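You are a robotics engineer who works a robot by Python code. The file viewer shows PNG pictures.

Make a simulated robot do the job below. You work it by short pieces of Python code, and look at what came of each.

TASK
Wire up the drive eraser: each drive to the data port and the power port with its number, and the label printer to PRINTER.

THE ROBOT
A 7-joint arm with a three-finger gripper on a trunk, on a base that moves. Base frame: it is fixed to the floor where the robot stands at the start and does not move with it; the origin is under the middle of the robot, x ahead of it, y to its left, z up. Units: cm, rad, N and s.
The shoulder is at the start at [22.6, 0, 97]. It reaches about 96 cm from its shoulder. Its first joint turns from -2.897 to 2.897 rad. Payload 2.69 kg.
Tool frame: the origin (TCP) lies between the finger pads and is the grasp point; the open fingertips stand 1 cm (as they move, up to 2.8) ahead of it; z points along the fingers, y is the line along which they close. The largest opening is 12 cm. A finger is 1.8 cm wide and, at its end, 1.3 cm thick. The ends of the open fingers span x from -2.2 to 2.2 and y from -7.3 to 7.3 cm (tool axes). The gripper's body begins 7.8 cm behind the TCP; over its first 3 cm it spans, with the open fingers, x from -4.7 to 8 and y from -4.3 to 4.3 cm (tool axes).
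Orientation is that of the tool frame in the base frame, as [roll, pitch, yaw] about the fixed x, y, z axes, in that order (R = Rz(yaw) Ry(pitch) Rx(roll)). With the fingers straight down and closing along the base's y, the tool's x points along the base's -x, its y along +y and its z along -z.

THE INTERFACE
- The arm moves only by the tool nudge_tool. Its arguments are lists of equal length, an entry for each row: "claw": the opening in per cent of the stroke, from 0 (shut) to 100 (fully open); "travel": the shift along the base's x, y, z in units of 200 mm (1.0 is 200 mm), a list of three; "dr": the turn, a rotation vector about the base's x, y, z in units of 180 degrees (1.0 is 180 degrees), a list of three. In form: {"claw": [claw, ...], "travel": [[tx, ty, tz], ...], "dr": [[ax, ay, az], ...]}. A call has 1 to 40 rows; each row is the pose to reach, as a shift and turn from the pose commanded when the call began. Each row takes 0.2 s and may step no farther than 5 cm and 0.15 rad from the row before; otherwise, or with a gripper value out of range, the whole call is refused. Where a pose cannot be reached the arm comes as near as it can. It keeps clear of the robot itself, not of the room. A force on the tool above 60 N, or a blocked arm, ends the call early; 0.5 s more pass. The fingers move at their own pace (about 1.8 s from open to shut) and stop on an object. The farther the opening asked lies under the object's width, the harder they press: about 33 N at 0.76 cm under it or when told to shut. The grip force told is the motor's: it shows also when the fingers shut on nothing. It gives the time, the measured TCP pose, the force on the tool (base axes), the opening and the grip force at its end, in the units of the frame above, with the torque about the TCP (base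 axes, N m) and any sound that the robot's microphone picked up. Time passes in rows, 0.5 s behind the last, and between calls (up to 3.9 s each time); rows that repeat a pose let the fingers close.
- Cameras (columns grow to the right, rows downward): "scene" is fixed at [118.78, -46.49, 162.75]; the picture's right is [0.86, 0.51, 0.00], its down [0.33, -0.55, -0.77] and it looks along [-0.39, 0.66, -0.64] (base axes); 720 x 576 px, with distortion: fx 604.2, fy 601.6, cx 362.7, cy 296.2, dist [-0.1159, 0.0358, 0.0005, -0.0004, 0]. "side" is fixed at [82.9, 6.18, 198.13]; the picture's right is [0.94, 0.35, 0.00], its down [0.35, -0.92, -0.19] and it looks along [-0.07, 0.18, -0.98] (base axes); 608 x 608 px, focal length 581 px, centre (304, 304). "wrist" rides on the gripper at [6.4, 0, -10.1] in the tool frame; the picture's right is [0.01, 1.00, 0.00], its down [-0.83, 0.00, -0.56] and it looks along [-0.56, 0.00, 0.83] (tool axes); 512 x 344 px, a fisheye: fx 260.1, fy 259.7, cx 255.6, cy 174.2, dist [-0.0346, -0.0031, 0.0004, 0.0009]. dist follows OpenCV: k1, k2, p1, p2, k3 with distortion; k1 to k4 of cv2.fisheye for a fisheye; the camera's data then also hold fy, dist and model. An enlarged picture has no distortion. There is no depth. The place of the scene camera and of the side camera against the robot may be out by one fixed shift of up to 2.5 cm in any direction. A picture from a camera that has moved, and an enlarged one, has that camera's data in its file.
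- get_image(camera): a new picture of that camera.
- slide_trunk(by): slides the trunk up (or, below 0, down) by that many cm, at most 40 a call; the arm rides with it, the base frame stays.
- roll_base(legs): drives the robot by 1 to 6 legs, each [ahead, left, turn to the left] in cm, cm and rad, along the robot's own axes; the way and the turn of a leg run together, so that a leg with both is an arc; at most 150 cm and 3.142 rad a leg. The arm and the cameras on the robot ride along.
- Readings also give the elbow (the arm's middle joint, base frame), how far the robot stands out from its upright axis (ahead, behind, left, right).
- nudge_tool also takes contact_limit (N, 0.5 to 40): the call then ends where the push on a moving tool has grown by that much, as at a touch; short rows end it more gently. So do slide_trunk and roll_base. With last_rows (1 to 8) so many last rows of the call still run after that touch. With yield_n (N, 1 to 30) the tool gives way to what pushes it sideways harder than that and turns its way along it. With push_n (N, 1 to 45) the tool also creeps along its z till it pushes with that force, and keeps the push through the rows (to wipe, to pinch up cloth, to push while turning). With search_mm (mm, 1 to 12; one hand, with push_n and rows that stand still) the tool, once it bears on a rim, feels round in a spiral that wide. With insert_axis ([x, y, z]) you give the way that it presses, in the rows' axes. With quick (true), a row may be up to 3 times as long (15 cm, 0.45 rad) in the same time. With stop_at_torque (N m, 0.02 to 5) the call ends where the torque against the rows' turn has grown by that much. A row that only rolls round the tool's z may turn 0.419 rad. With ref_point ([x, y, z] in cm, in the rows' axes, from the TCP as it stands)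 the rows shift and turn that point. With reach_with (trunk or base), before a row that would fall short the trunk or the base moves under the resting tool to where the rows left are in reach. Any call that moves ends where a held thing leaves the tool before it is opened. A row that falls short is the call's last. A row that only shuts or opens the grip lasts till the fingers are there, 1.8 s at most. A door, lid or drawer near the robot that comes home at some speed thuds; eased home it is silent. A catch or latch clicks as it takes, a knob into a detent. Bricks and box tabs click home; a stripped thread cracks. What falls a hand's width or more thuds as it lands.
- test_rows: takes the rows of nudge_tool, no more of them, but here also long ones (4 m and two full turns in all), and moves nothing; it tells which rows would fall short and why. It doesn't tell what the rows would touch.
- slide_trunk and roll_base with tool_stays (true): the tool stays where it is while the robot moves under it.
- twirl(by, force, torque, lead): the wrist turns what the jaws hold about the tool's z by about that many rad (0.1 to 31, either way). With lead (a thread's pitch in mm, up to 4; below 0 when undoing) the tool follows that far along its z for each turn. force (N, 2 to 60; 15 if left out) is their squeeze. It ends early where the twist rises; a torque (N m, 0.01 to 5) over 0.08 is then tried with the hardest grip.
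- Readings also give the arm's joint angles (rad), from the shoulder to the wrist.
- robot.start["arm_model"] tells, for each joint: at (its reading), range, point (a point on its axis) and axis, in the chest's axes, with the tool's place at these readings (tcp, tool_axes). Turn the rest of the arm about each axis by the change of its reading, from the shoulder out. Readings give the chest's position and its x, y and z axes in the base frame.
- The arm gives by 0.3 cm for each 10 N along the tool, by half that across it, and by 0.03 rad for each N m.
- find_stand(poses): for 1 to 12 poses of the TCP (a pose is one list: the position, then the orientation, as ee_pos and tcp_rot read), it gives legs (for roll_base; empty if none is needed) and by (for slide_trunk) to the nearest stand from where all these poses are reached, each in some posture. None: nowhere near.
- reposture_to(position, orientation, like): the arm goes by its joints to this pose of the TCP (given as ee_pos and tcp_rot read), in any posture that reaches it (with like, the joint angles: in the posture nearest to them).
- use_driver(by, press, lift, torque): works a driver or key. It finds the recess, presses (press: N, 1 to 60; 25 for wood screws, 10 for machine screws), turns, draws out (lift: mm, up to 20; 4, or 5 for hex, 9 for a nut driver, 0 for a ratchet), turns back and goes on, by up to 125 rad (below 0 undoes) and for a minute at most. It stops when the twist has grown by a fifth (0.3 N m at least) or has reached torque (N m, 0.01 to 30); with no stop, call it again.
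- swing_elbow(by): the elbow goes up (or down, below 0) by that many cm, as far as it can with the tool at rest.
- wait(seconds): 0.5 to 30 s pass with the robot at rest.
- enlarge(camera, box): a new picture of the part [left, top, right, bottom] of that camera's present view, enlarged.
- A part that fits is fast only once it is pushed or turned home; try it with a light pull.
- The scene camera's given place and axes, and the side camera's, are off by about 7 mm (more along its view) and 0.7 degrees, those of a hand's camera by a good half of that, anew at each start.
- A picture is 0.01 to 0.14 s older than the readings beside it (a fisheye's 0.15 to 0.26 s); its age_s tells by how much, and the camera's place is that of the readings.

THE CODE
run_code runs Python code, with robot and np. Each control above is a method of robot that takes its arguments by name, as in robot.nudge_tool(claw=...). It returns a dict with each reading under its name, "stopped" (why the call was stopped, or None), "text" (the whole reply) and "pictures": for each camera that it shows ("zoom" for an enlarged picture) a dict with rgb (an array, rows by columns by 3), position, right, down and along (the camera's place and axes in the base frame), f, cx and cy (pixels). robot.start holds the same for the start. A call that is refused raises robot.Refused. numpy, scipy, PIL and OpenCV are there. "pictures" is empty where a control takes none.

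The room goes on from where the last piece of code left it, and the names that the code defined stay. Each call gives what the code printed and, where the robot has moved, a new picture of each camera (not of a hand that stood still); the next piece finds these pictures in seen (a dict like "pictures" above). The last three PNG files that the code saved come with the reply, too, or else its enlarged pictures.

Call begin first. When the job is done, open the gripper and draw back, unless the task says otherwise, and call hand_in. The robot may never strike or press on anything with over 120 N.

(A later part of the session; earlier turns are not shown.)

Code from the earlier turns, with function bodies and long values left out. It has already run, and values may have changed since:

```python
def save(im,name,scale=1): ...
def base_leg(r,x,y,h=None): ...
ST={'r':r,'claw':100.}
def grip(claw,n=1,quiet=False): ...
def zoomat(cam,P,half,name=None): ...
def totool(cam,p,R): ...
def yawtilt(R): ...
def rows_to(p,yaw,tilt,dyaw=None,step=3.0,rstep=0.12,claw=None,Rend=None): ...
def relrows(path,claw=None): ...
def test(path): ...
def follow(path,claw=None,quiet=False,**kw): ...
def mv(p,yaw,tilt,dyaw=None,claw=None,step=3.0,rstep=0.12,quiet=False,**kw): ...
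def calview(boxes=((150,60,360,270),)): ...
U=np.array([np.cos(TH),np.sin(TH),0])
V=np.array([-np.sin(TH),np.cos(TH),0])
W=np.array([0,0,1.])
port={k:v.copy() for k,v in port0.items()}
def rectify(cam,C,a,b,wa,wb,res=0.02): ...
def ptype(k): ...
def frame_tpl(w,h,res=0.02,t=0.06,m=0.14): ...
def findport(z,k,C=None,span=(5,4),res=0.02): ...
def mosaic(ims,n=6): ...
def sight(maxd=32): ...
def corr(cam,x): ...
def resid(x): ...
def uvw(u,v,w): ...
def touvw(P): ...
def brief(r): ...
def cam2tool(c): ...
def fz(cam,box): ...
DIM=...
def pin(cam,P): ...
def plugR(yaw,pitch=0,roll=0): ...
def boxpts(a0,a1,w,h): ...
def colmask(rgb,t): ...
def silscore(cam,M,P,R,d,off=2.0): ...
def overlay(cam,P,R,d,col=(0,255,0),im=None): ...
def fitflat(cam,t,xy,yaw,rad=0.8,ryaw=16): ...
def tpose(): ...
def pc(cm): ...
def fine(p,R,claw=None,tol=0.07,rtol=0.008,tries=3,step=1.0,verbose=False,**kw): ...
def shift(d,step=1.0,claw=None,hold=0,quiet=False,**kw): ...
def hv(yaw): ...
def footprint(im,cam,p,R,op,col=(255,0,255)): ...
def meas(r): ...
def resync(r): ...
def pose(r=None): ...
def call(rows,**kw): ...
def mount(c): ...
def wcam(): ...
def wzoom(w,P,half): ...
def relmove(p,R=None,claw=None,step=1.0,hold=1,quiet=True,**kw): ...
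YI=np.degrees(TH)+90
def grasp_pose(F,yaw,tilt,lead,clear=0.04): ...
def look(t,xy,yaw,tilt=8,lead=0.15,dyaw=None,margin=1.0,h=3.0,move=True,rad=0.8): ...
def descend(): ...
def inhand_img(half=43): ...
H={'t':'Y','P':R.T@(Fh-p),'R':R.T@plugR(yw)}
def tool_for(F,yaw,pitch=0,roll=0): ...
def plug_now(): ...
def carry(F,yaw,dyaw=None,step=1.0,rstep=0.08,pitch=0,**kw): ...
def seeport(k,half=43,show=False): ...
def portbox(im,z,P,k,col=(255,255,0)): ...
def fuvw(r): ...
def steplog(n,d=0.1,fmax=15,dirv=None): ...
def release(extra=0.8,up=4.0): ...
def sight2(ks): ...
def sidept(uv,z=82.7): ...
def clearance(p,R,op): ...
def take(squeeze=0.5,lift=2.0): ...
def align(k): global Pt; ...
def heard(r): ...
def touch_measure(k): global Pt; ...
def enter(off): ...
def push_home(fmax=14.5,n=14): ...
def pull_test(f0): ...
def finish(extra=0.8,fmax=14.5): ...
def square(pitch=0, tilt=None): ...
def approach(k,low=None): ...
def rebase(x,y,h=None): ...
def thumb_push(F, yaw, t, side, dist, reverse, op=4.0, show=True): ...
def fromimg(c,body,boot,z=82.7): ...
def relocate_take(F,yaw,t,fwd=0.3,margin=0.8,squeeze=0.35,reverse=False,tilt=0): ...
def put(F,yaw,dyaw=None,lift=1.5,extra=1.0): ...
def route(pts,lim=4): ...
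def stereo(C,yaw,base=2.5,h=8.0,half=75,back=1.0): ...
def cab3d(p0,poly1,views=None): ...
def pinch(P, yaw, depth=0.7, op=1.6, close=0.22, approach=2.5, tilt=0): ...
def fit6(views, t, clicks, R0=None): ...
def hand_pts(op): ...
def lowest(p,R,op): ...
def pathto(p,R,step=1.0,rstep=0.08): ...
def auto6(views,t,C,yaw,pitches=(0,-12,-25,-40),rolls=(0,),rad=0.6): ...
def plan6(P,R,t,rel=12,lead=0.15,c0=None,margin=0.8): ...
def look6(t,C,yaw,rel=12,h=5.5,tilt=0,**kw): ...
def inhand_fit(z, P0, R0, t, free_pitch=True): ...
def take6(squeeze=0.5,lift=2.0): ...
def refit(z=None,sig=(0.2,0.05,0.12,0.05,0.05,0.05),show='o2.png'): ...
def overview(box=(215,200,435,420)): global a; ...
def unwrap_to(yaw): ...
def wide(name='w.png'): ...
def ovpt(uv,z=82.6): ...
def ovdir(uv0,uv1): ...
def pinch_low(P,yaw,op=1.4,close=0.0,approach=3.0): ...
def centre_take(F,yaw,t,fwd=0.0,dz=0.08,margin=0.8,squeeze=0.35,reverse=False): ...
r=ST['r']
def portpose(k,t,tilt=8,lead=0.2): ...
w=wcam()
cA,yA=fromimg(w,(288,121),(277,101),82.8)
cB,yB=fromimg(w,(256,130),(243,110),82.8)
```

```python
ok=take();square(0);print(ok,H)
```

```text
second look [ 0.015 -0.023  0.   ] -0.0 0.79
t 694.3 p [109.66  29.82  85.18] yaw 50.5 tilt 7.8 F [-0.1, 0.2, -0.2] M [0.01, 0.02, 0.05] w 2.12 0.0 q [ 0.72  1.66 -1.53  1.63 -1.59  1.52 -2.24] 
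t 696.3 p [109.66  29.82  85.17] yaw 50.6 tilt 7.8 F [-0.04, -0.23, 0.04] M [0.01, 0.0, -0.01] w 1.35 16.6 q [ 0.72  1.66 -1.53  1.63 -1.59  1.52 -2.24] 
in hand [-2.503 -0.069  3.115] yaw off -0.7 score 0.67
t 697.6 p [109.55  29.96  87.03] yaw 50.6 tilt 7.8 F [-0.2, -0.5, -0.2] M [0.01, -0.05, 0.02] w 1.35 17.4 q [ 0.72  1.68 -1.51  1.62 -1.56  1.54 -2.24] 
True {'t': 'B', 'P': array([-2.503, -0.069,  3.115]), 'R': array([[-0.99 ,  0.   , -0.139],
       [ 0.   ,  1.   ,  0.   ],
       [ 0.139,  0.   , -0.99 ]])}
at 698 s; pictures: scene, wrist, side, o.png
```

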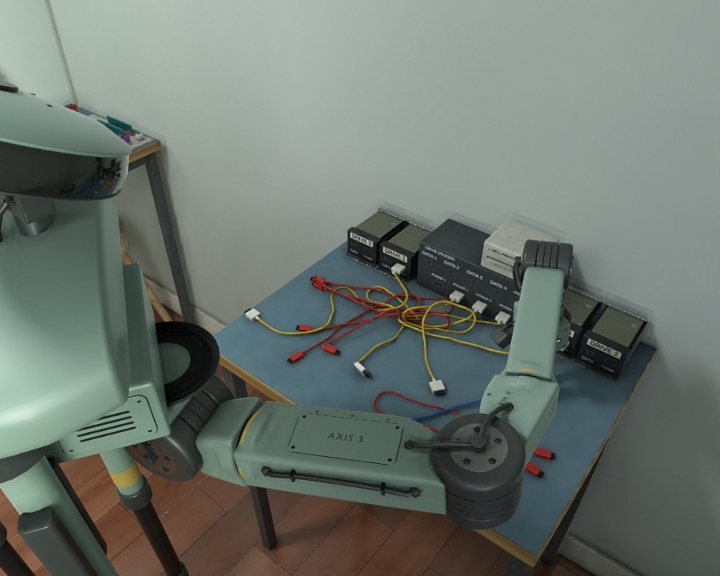

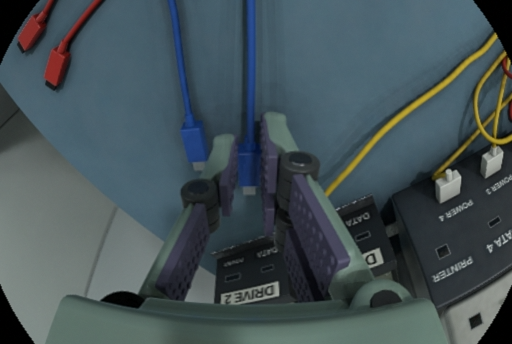

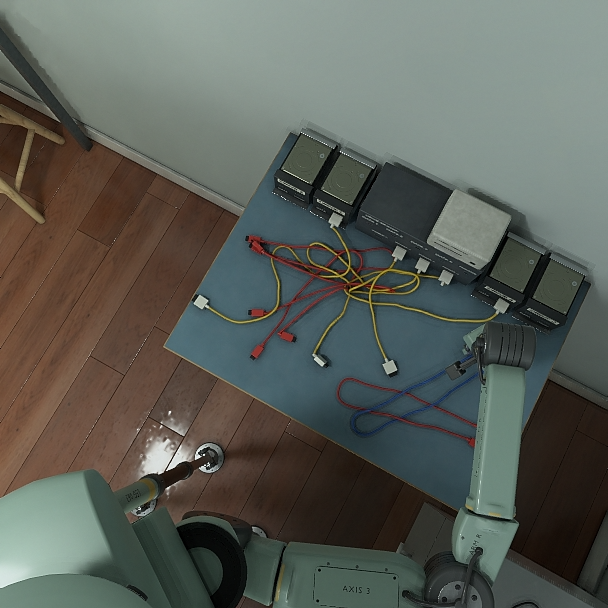

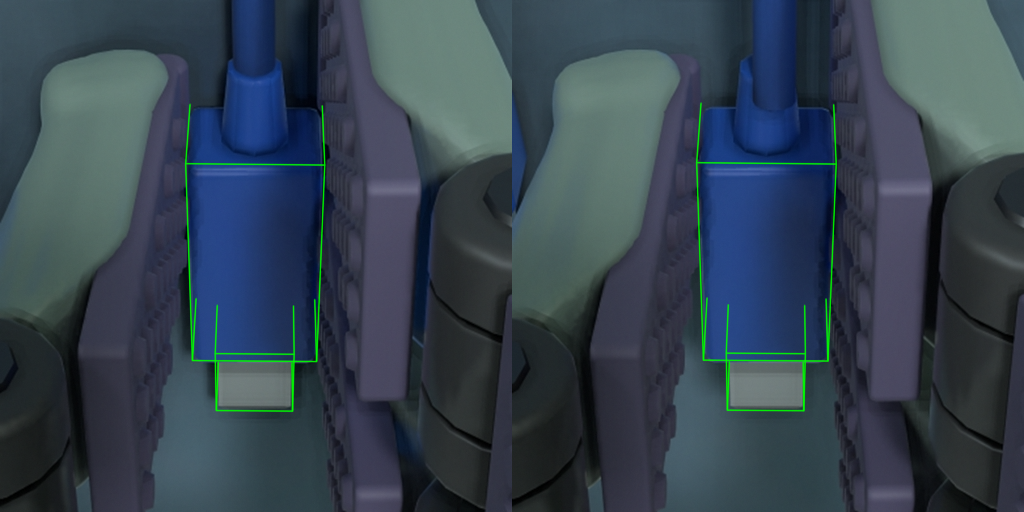

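```python
F,_=plug_now()
ok=route([(np.r_[F[:2],88.5],52),(port['PR']-V*8,YI),(port['PR']-V*3.2,YI)])
print(ok)
if ok:print(approach('PR'))
```

```text
t 699.7 p [109.67  29.87  91.32] yaw 51.9 tilt 8.3 F [0.6, 0.5, -0.2] M [-0.01, 0.02, 0.02] w 1.35 16.3 q [ 0.72  1.73 -1.45  1.6  -1.51  1.59 -2.28] 
t 703.9 p [100.68  31.89  91.79] yaw 82.0 tilt 7.8 F [0.5, 0.6, -0.1] M [-0.03, 0.0, -0.06] w 1.35 16.6 q [ 0.63  1.72 -1.42  1.7  -1.47  1.58 -2.62] 
t 706.2 p [101.29  36.76  91.78] yaw 81.9 tilt 8.4 F [-0.3, -0.4, -0.9] M [-0.03, 0.01, 0.0] w 1.35 16.2 q [ 0.51  1.72 -1.44  1.51 -1.49  1.57 -2.68] 
True
port PR seen at [95.255 56.694 89.363] diff [0.007 0.    0.264] score 0.90 (1, 1)
t 710.0 p [101.69  39.23  91.03] yaw 81.8 tilt 7.6 F [0.4, -1.2, -0.1] M [-0.03, -0.02, 0.03] w 1.35 16.3 q [ 0.44  1.72 -1.47  1.4  -1.5   1.57 -2.73] STOP: stopped in row 9: the force on the tool changed by as much as was asked; the commanded pose now lies on the row's line, as far along as the tool got
touch: tip [95.253 56.828 88.229] port-tip [0.006 0.    0.777] port-stored [ 0.011  0.134 -0.094] score 0.71 F [-0.069 -0.656 -0.21 ]
t 714.0 p [101.7   39.29  91.59] yaw 81.8 tilt 7.6 F [0.1, -1.4, 0.3] M [-0.05, 0.01, 0.02] w 1.35 16.3 q [ 0.44  1.72 -1.46  1.39 -1.49  1.58 -2.73] STOP: stopped in row 5: the force on the tool changed by as much as was asked; the commanded pose now lies on the row's line, as far along as the tool got
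gap [ 0.022 -0.826 -0.144] F [ 0.169 -1.057 -0.11 ]
True
at 714 s; pictures: scene, wrist, side, o.png
```

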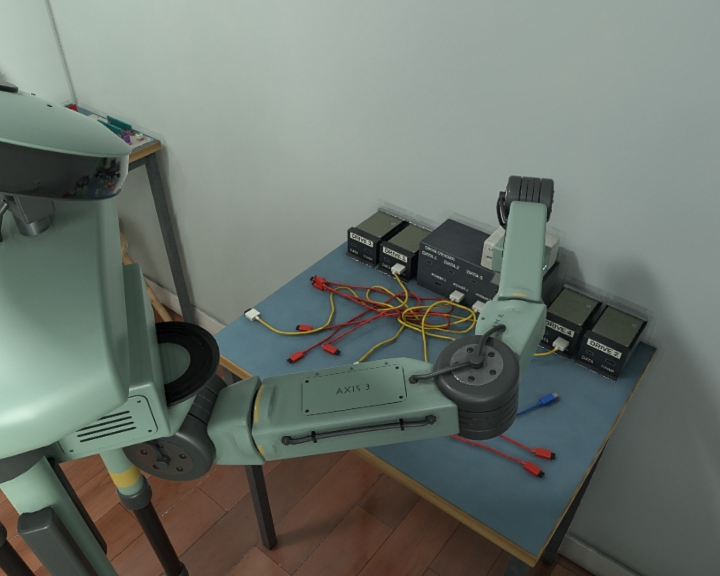

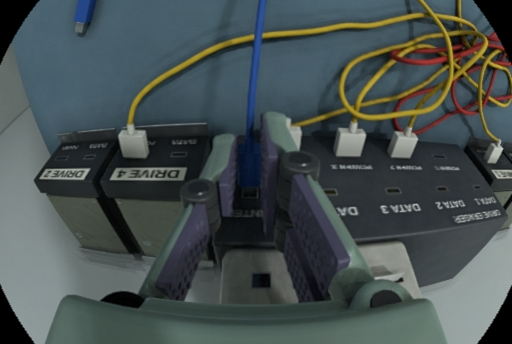

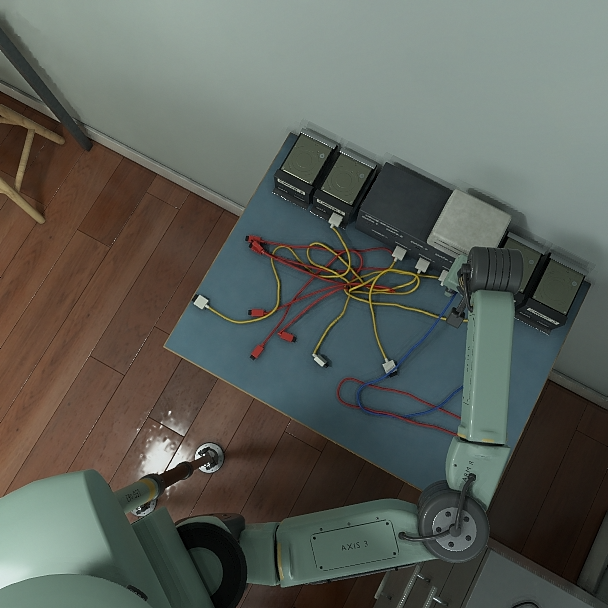

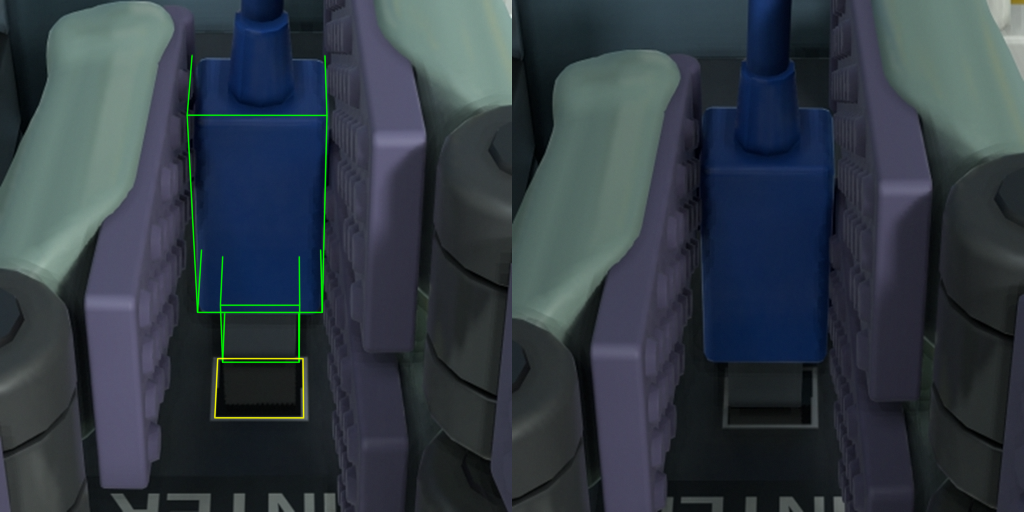

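```python
enter(W*0.16-U*0.02)
```

```text
t 717.4 p [101.73  39.51  91.76] yaw 81.8 tilt 7.6 F [-1.3, -1.2, -0.4] M [-0.01, 0.01, 0.04] w 1.35 16.8 q [ 0.43  1.73 -1.46  1.38 -1.49  1.58 -2.74] STOP: stopped in row 6: the force on the tool changed by as much as was asked; the commanded pose now lies on the row's line, as far along as the tool got
gap [-0.018 -0.648  0.022] F [-0.034 -0.328 -0.68 ]
at 718 s; pictures: scene, wrist, side, o.png
```

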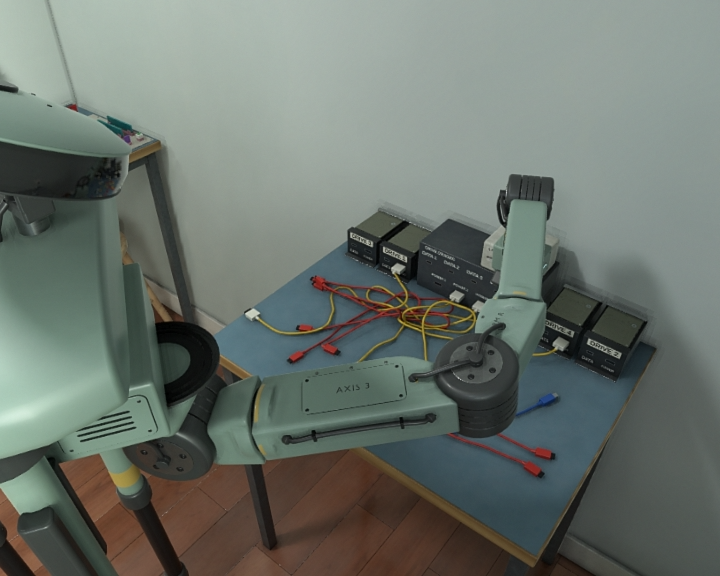

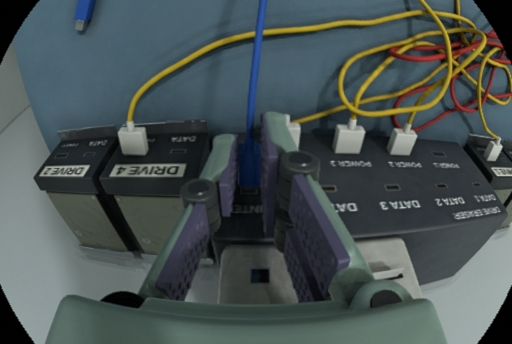

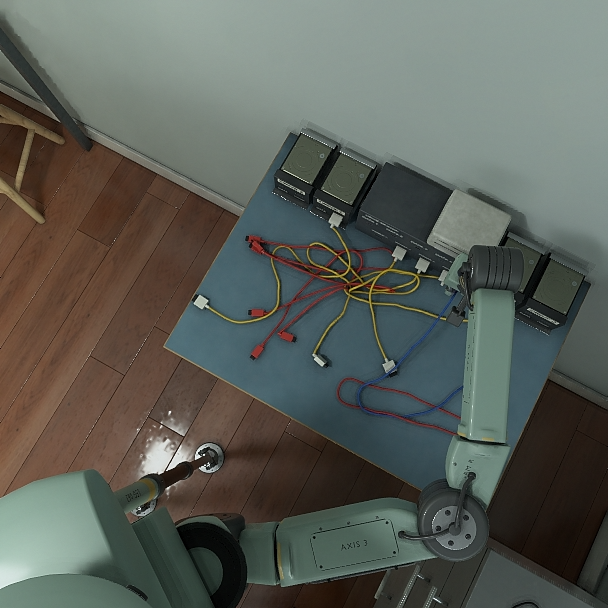

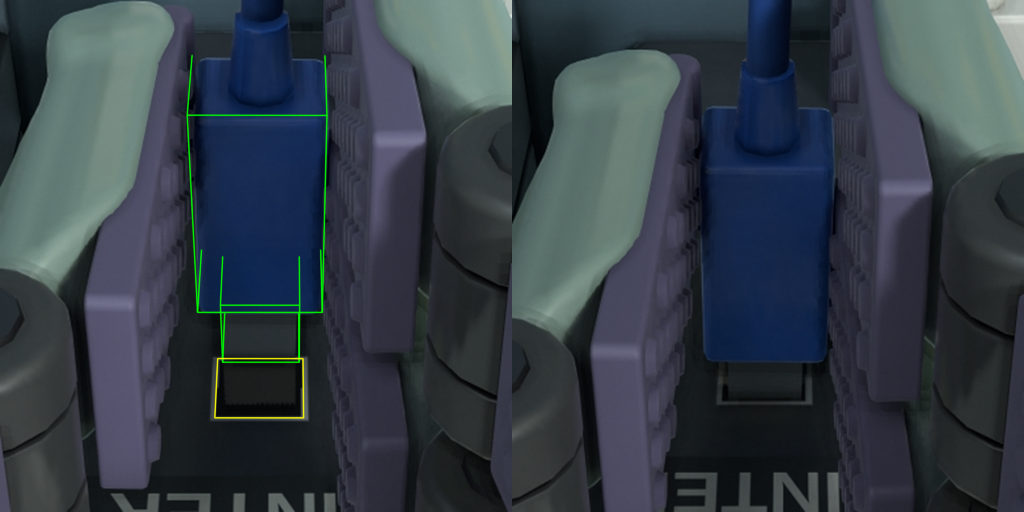

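```python
print(finish(extra=0.7))
```

```text
0 gap [-0.108 -0.508  0.081] F [ 0.231 -4.421  0.46 ] 1.35 16.4 []
  1 gap [-0.037 -0.631  0.078] F [-0.607 -6.64  -0.11 ] 1.35 16.8 []
  2 gap [-0.109 -0.587 -0.008] F [-0.823 -8.115  0.1  ] 1.35 16.4 []
  3 gap [-0.106 -0.513  0.073] F [ -1.406 -10.712   0.31 ] 1.35 16.4 []
  4 gap [-0.066 -0.234 -0.065] F [ -1.46  -10.831   1.2  ] 1.35 16.3 []
  5 gap [ 0.05  -0.061 -0.011] F [-0.919 -8.936 -0.12 ] 1.35 16.4 ['heard: snap']
  6 gap [-0.013  0.014  0.073] F [ -0.995 -10.614   0.13 ] 1.35 16.4 []
  7 gap [-0.012  0.018  0.066] F [ -0.552 -14.894   0.23 ] 1.35 16.5 []
pull [-1.     1.858  0.51 ] gap [-0.     0.034  0.064] []
t 729.3 p [101.73  39.09  96.07] yaw 82.0 tilt 8.0 F [-0.3, 0.3, 0.6] M [-0.03, -0.03, -0.01] w 2.02 0.0 q [ 0.42  1.78 -1.42  1.34 -1.45  1.63 -2.75] 
True
at 729 s; pictures: scene, wrist, side, o.png
```

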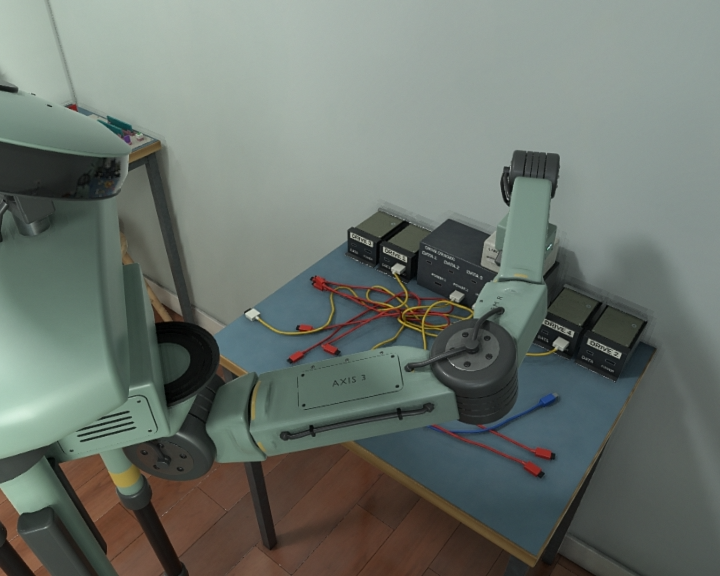

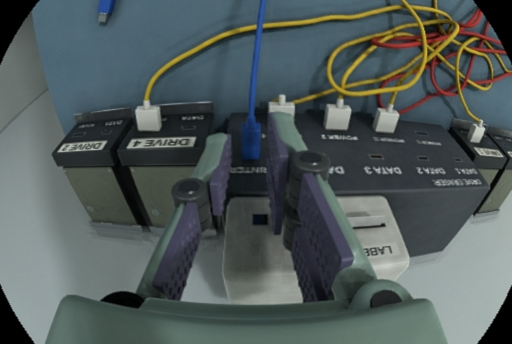

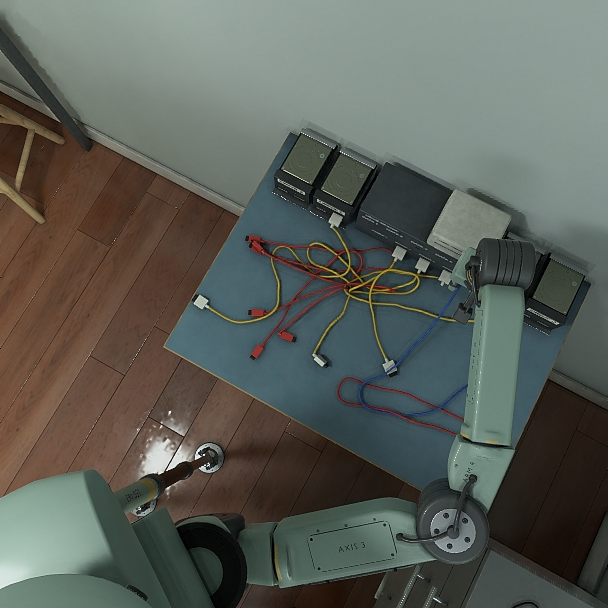

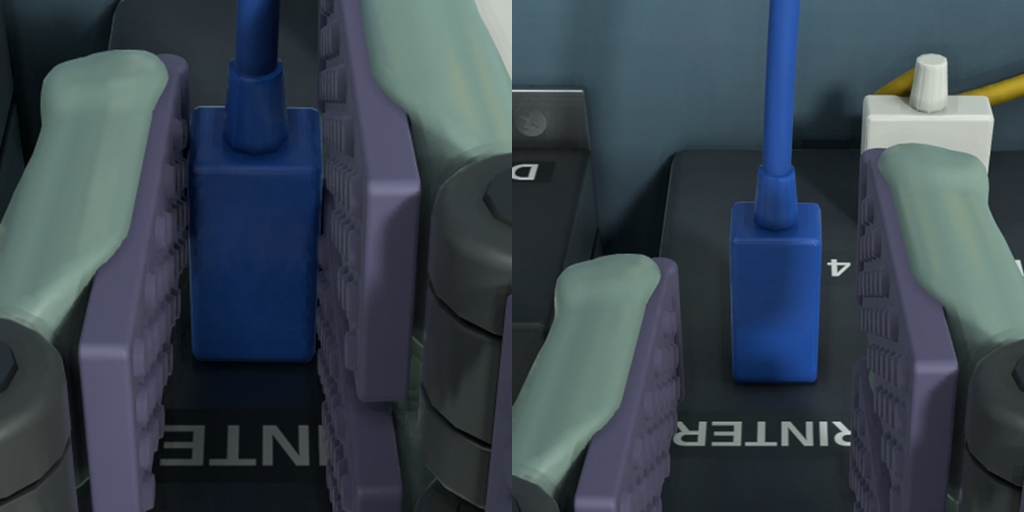

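```python
shift(-V*6+W*1,step=1.5,quiet=True)
mv([112,26,96],50,8,claw=50,quiet=True)
a=fz('side',(290,240,500,450));save(a['rgb'],'ov.png',1.5)
z=fz('scene',(370,280,560,470));save(z['rgb'],'a.png',1.3)
wide()
```

```text
at 732 s; pictures: scene, wrist, side, ov.png, a.png, w.png
```

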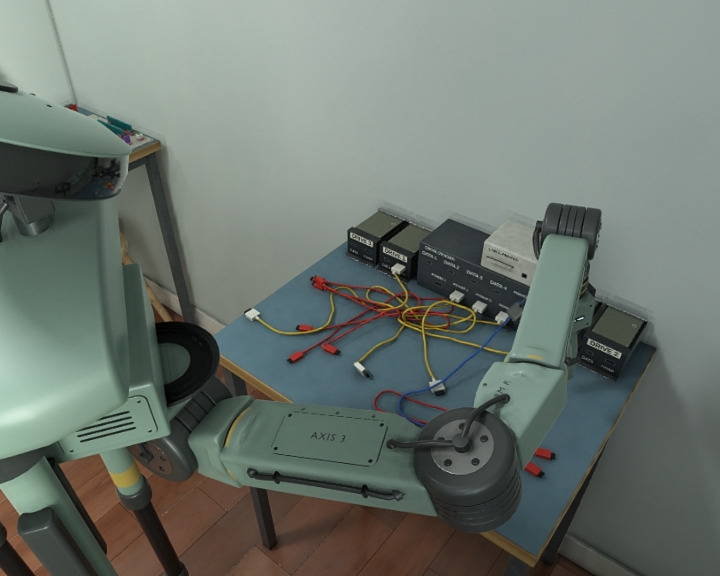

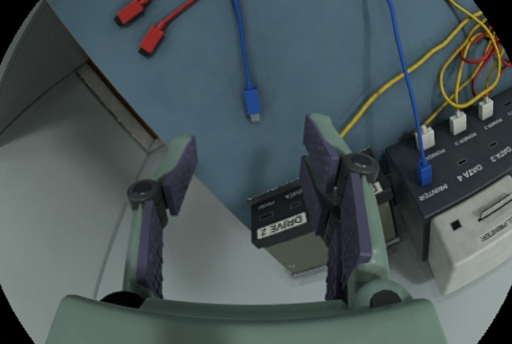

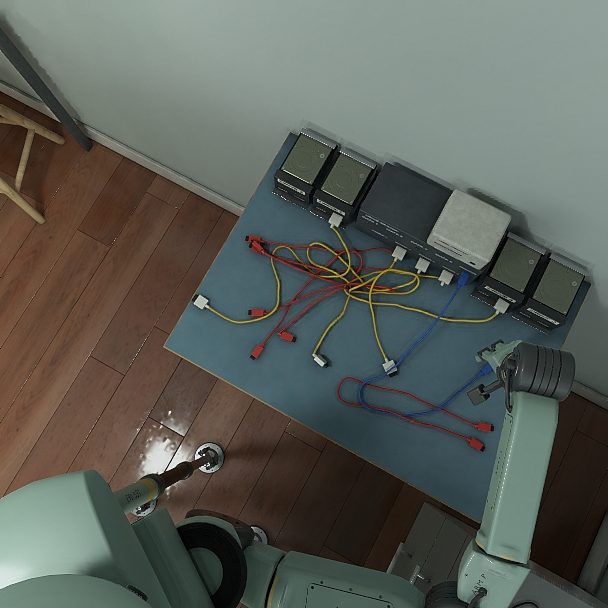

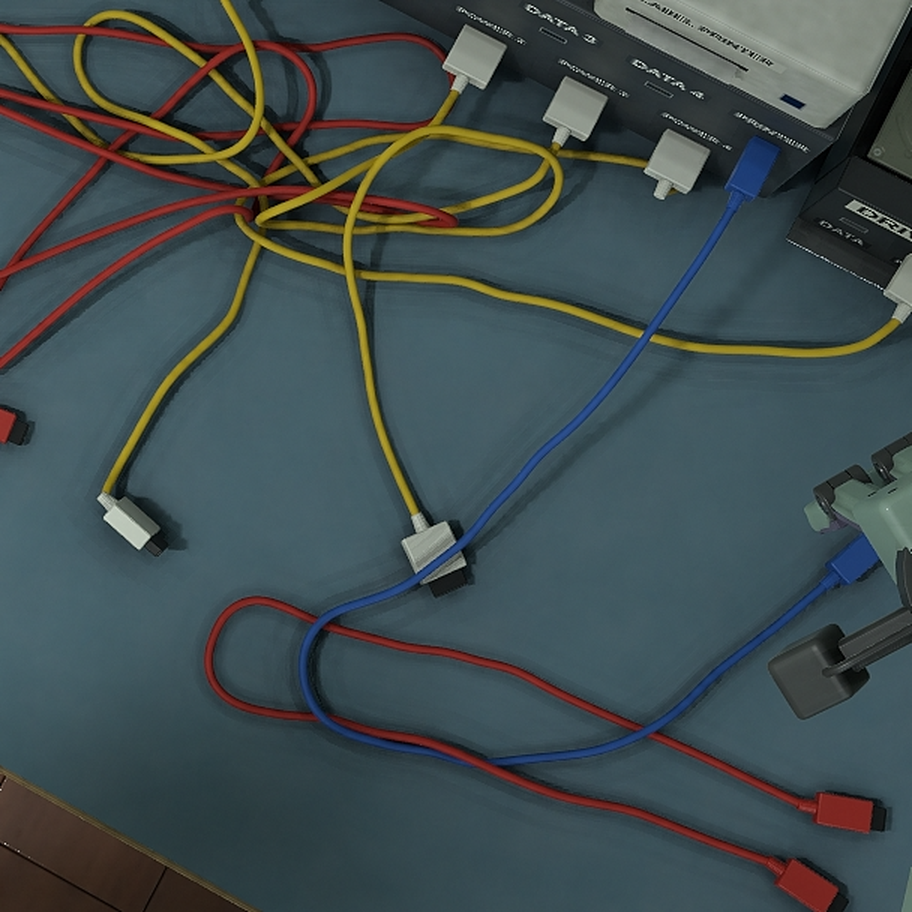

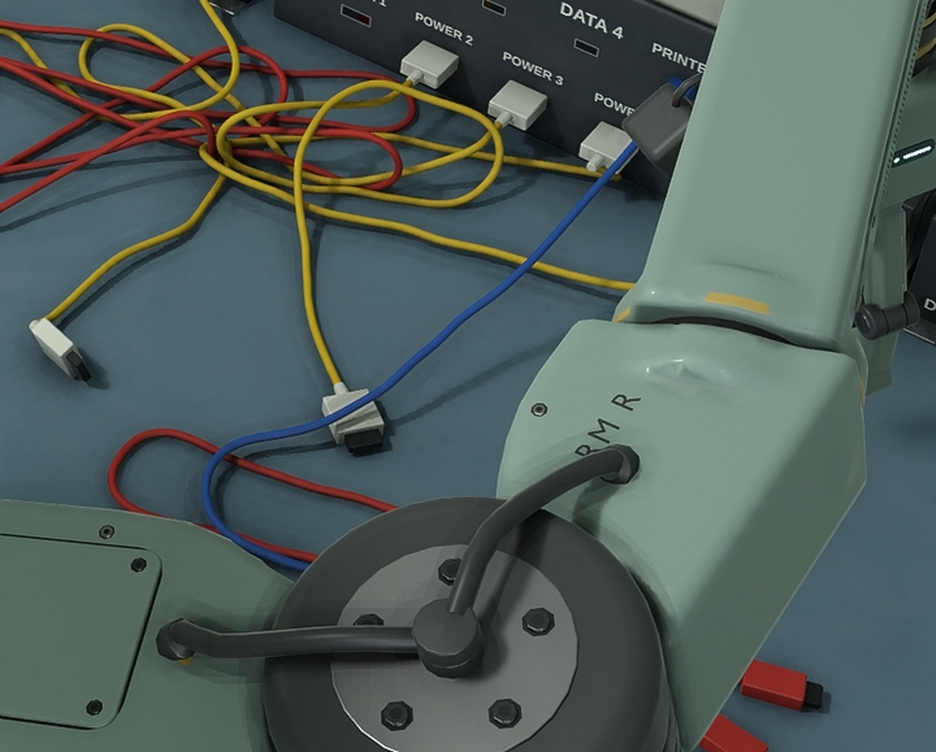

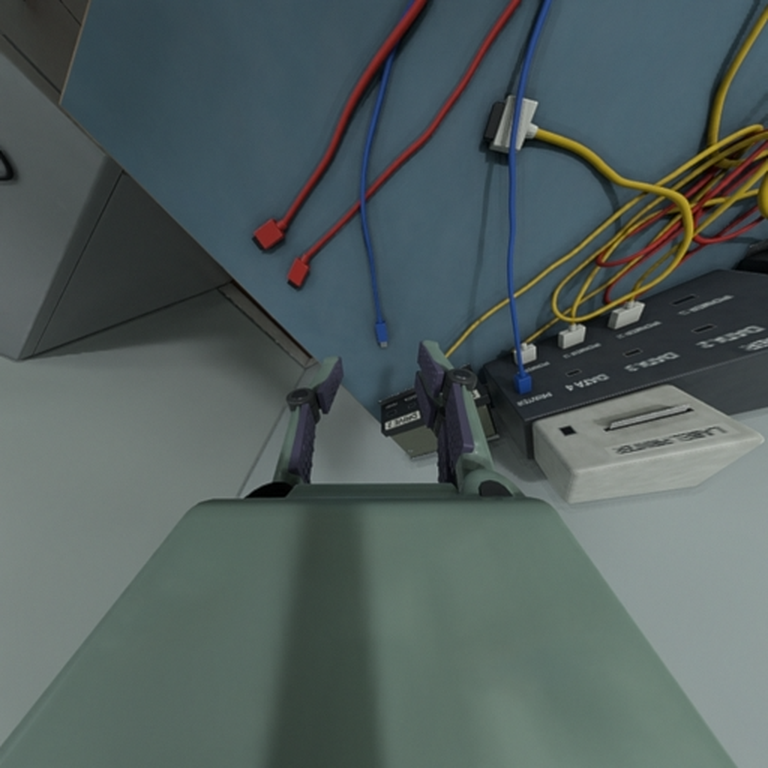

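```python
w=wcam();cB,yB=fromimg(w,(251,101),(249,82),82.8);print(cB,yB)
look('B',cB,yB,tilt=8,lead=0.2,margin=0.8)
```

```text
[113.49  27.74  82.8 ] 55.13793181915416
plug [113.8    29.386  82.42 ] yaw 60.2 score 0.77 q [ 0.83  1.7  -1.5   1.66 -1.54  1.53 -2.39]
at 734 s; pictures: scene, wrist, side, o.png
```

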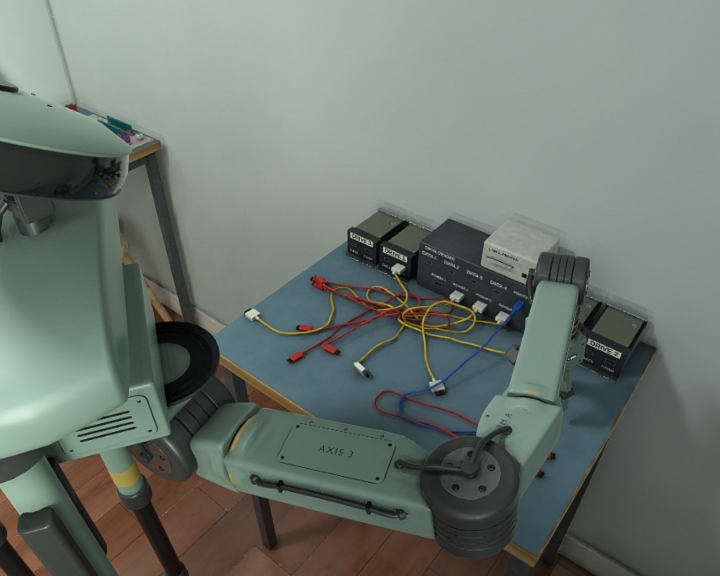

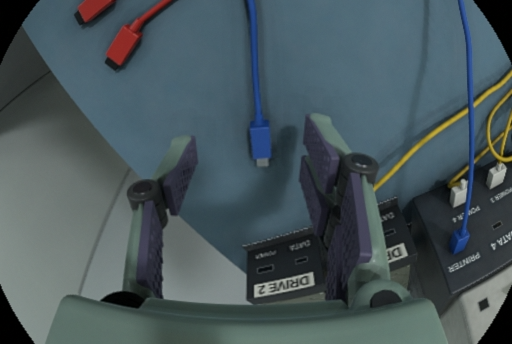

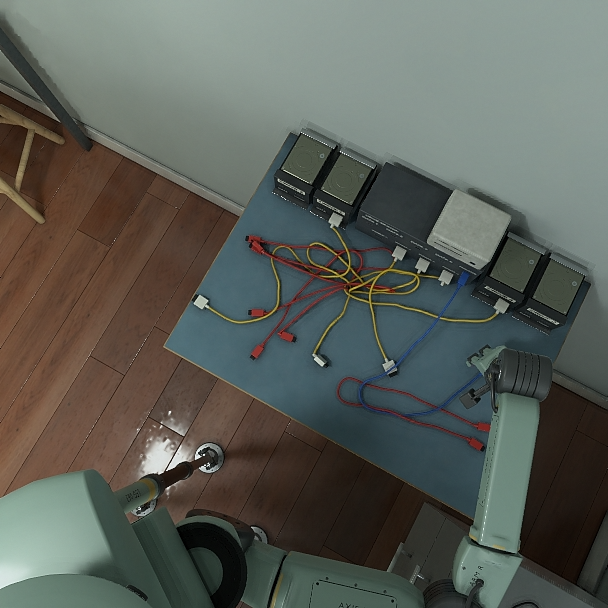

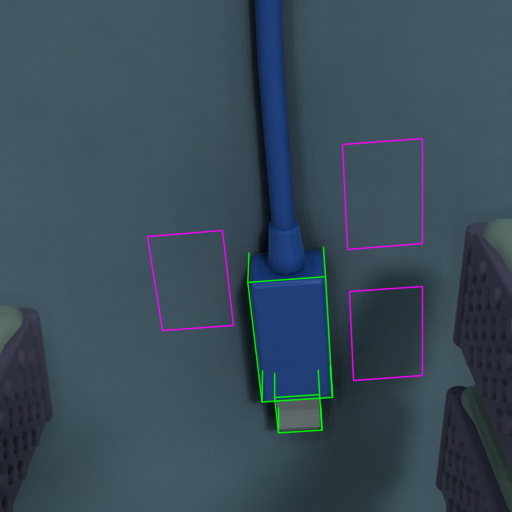

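```python
ok=take();square(0)
if ok:
    print(route([(np.array([119,30,86]),45),(np.array([123.5,29,87]),35)],lim=3))
    a=fz('side',(290,240,560,510));save(a['rgb'],'ov.png',1.5)
    wide()
```

```text
second look [-0.028  0.072  0.   ] 0.1 0.75
t 738.3 p [112.18  27.02  85.25] yaw 60.3 tilt 8.0 F [-0.1, 1.0, 0.8] M [0.0, -0.03, 0.02] w 2.12 0.1 q [ 0.82  1.66 -1.53  1.66 -1.57  1.49 -2.48] 
t 740.3 p [112.18  27.03  85.24] yaw 60.3 tilt 8.0 F [0.07, -0.01, -0.1] M [0.0, 0.05, -0.03] w 1.33 16.5 q [ 0.82  1.66 -1.53  1.66 -1.57  1.49 -2.48] 
in hand [-2.401 -0.076  3.165] yaw off -0.9 score 0.70
t 741.7 p [112.23  27.04  87.17] yaw 60.3 tilt 8.0 F [-0.6, 0.0, 0.9] M [-0.02, 0.02, 0.01] w 1.33 16.8 q [ 0.82  1.68 -1.5   1.65 -1.54  1.52 -2.48] 
t 744.1 p [116.9   28.14  88.71] yaw 44.9 tilt 7.8 F [0.0, -1.0, 0.8] M [-0.01, 0.03, 0.01] w 1.33 16.8 q [ 0.76  1.71 -1.51  1.47 -1.54  1.55 -2.34] 
t 746.4 p [121.12  27.29  89.73] yaw 35.4 tilt 8.1 F [-0.7, -0.2, -0.4] M [-0.02, 0.01, -0.01] w 1.33 16.5 q [ 0.76  1.73 -1.52  1.36 -1.53  1.56 -2.29] 
True
at 746 s; pictures: scene, wrist, side, o.png, ov.png, w.png
```

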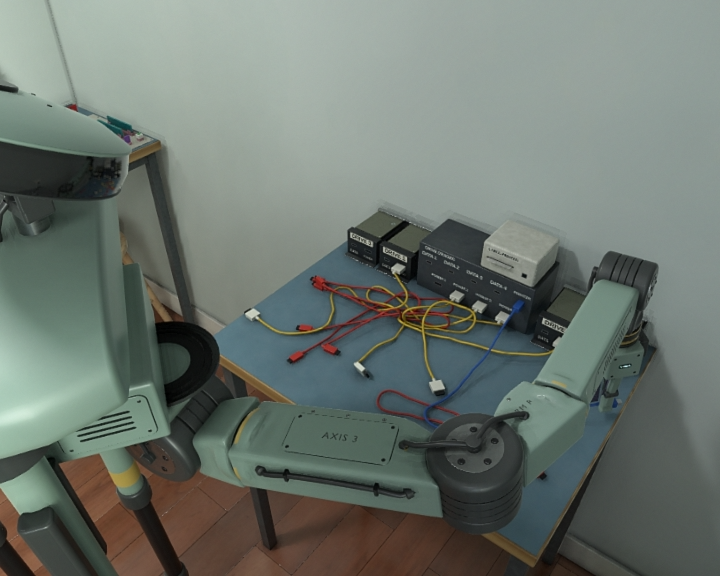

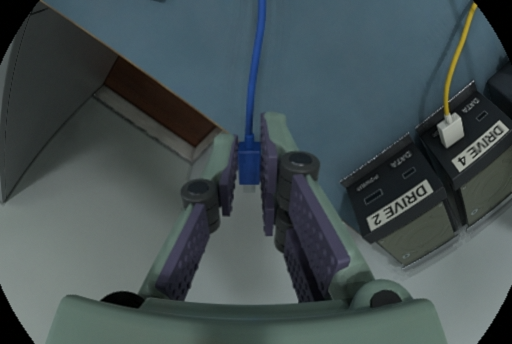

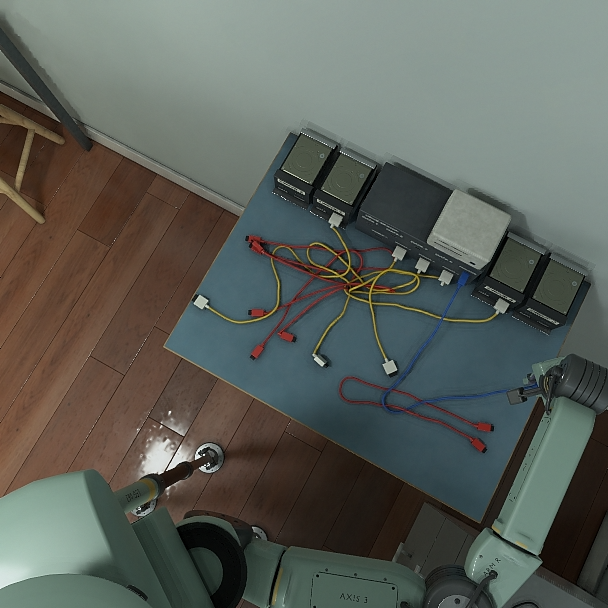

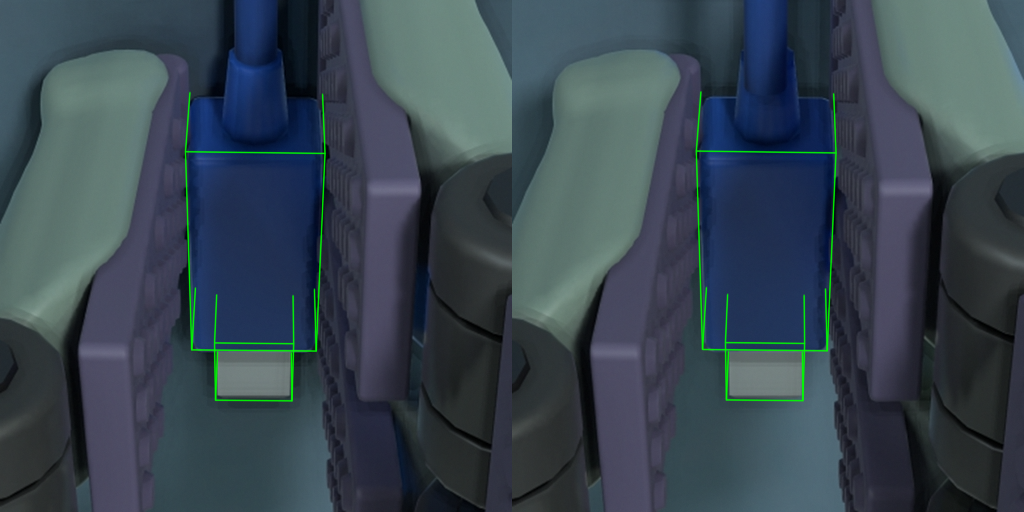

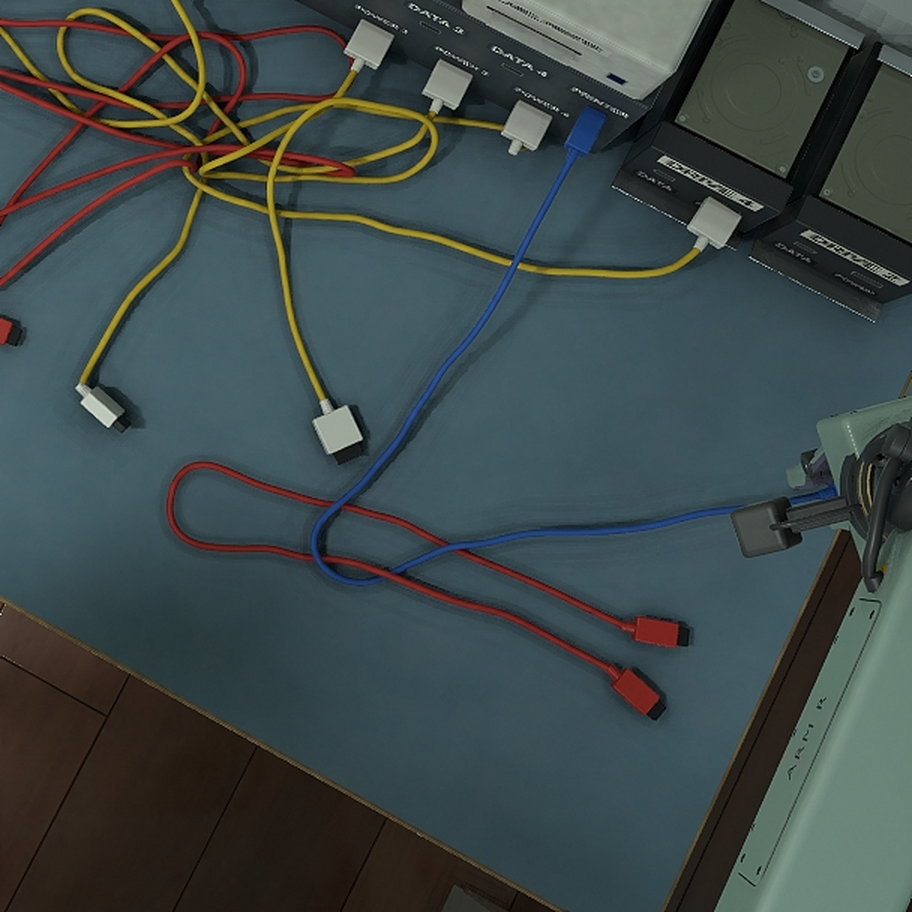

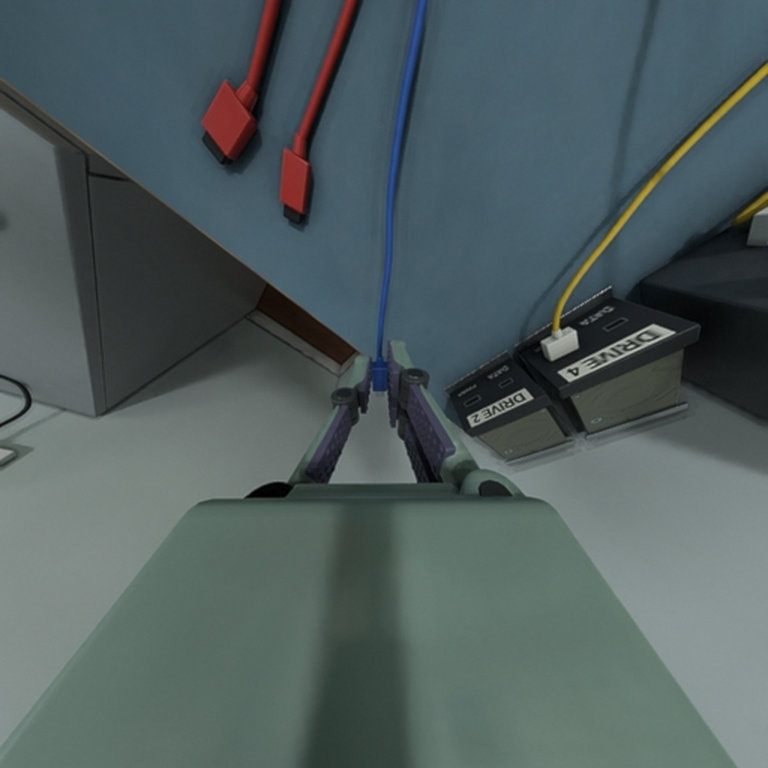

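```python
ok=route([(np.array([125,30,96]),35),(np.array([117,34,99]),52),(np.array([108,36,99]),70),(port['LP']-V*4+W*1.5,YI),(port['LP']-V*3.2,YI)],lim=3)
print(ok)
a=fz('side',(290,240,560,510));save(a['rgb'],'ov.png',1.5)
P,mx,z=seeport('LP');save(portbox(z['rgb'].copy(),z,P,'LP'),'p.png')
```

```text
t 750.5 p [122.91  28.56  98.91] yaw 34.9 tilt 8.1 F [-0.1, 0.3, -0.8] M [-0.03, 0.03, 0.01] w 1.33 16.7 q [ 0.67  1.84 -1.46  1.14 -1.46  1.68 -2.39] 
t 754.4 p [115.04  31.82 101.85] yaw 51.9 tilt 7.7 F [-0.1, -0.5, -1.9] M [0.04, -0.03, 0.0] w 1.33 17.2 q [ 0.61  1.88 -1.4   1.23 -1.41  1.72 -2.52] 
t 758.1 p [106.86  33.38 101.81] yaw 69.7 tilt 8.3 F [0.0, -0.6, -0.4] M [0.01, -0.01, -0.05] w 1.33 16.4 q [ 0.58  1.86 -1.34  1.4  -1.4   1.71 -2.62] 
t 761.4 p [100.62  36.13  99.54] yaw 82.1 tilt 8.0 F [-0.1, -0.8, -0.6] M [0.01, -0.01, -0.01] w 1.33 16.4 q [ 0.49  1.82 -1.36  1.45 -1.4   1.68 -2.7 ] 
t 762.5 p [100.91  37.01  98.15] yaw 82.1 tilt 8.0 F [0.0, 0.4, 0.3] M [-0.03, 0.02, 0.01] w 1.33 16.3 q [ 0.48  1.8  -1.38  1.44 -1.42  1.66 -2.71] 
True
port LP seen at [94.607 56.683 95.289] diff [-0.03  0.   -0.02] score 0.98 (1, 1)
at 762 s; pictures: scene, wrist, side, ov.png, p.png
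```

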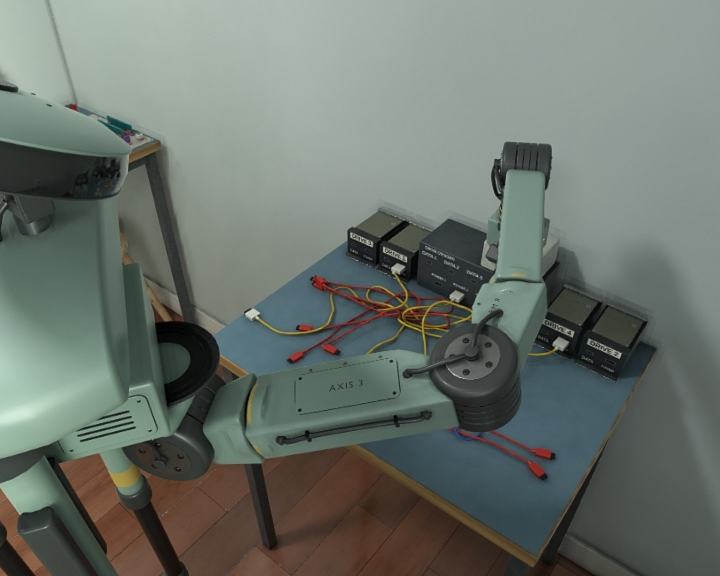

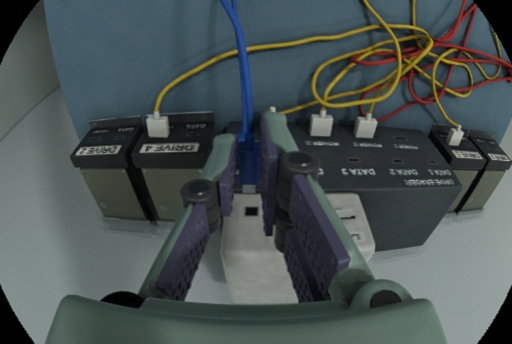

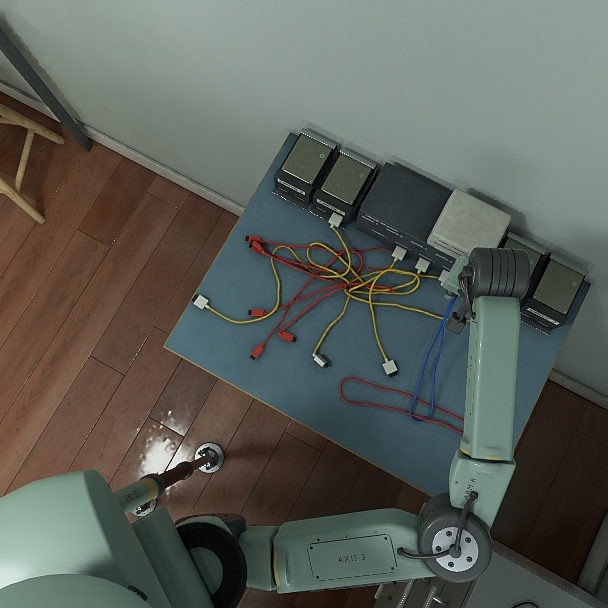

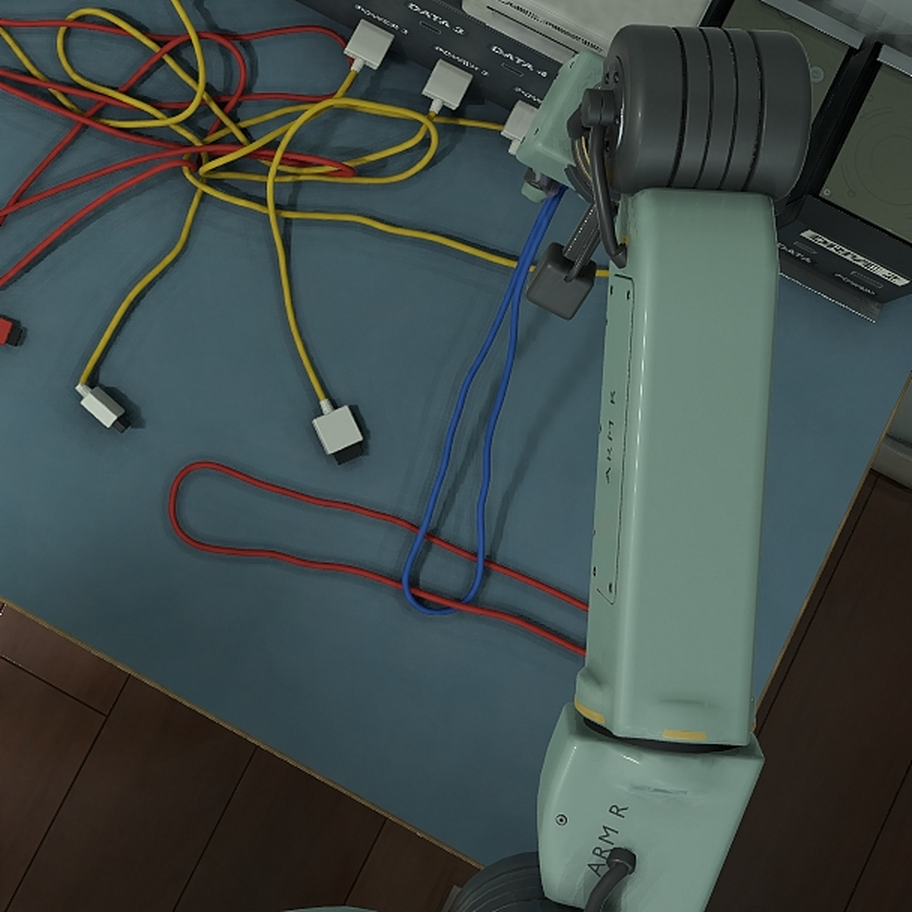

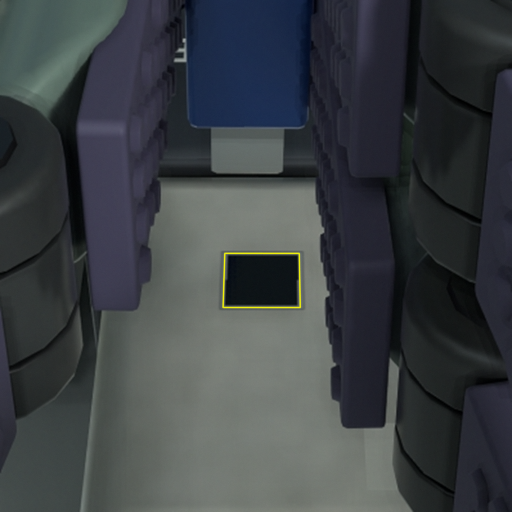

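```python
print(approach('LP'))
```

```text
port LP seen at [94.607 56.683 95.289] diff [-0.03  0.   -0.02] score 0.98 (1, 1)
t 766.3 p [101.1   39.33  97.23] yaw 82.1 tilt 8.0 F [-0.4, 0.1, 0.8] M [0.01, -0.04, -0.03] w 1.33 16.0 q [ 0.41  1.79 -1.4   1.34 -1.44  1.65 -2.74] STOP: stopped in row 9: the force on the tool changed by as much as was asked; the commanded pose now lies on the row's line, as far along as the tool got
touch: tip [94.675 56.806 94.46 ] port-tip [ 0.108 -0.     0.848] port-stored [ 0.146  0.123 -0.002] score 0.85 F [ 0.026 -0.612 -0.53 ]
t 769.9 p [101.05  39.42  98.16] yaw 82.1 tilt 8.0 F [-1.0, -0.6, 0.6] M [0.04, -0.01, 0.01] w 1.33 16.6 q [ 0.41  1.81 -1.4   1.33 -1.44  1.66 -2.75] STOP: stopped in row 5: the force on the tool changed by as much as was asked; the commanded pose now lies on the row's line, as far along as the tool got
gap [-0.129 -0.872  0.023] F [ 0.341  0.23  -0.19 ]
True
at 770 s; pictures: scene, wrist, side, o.png
```

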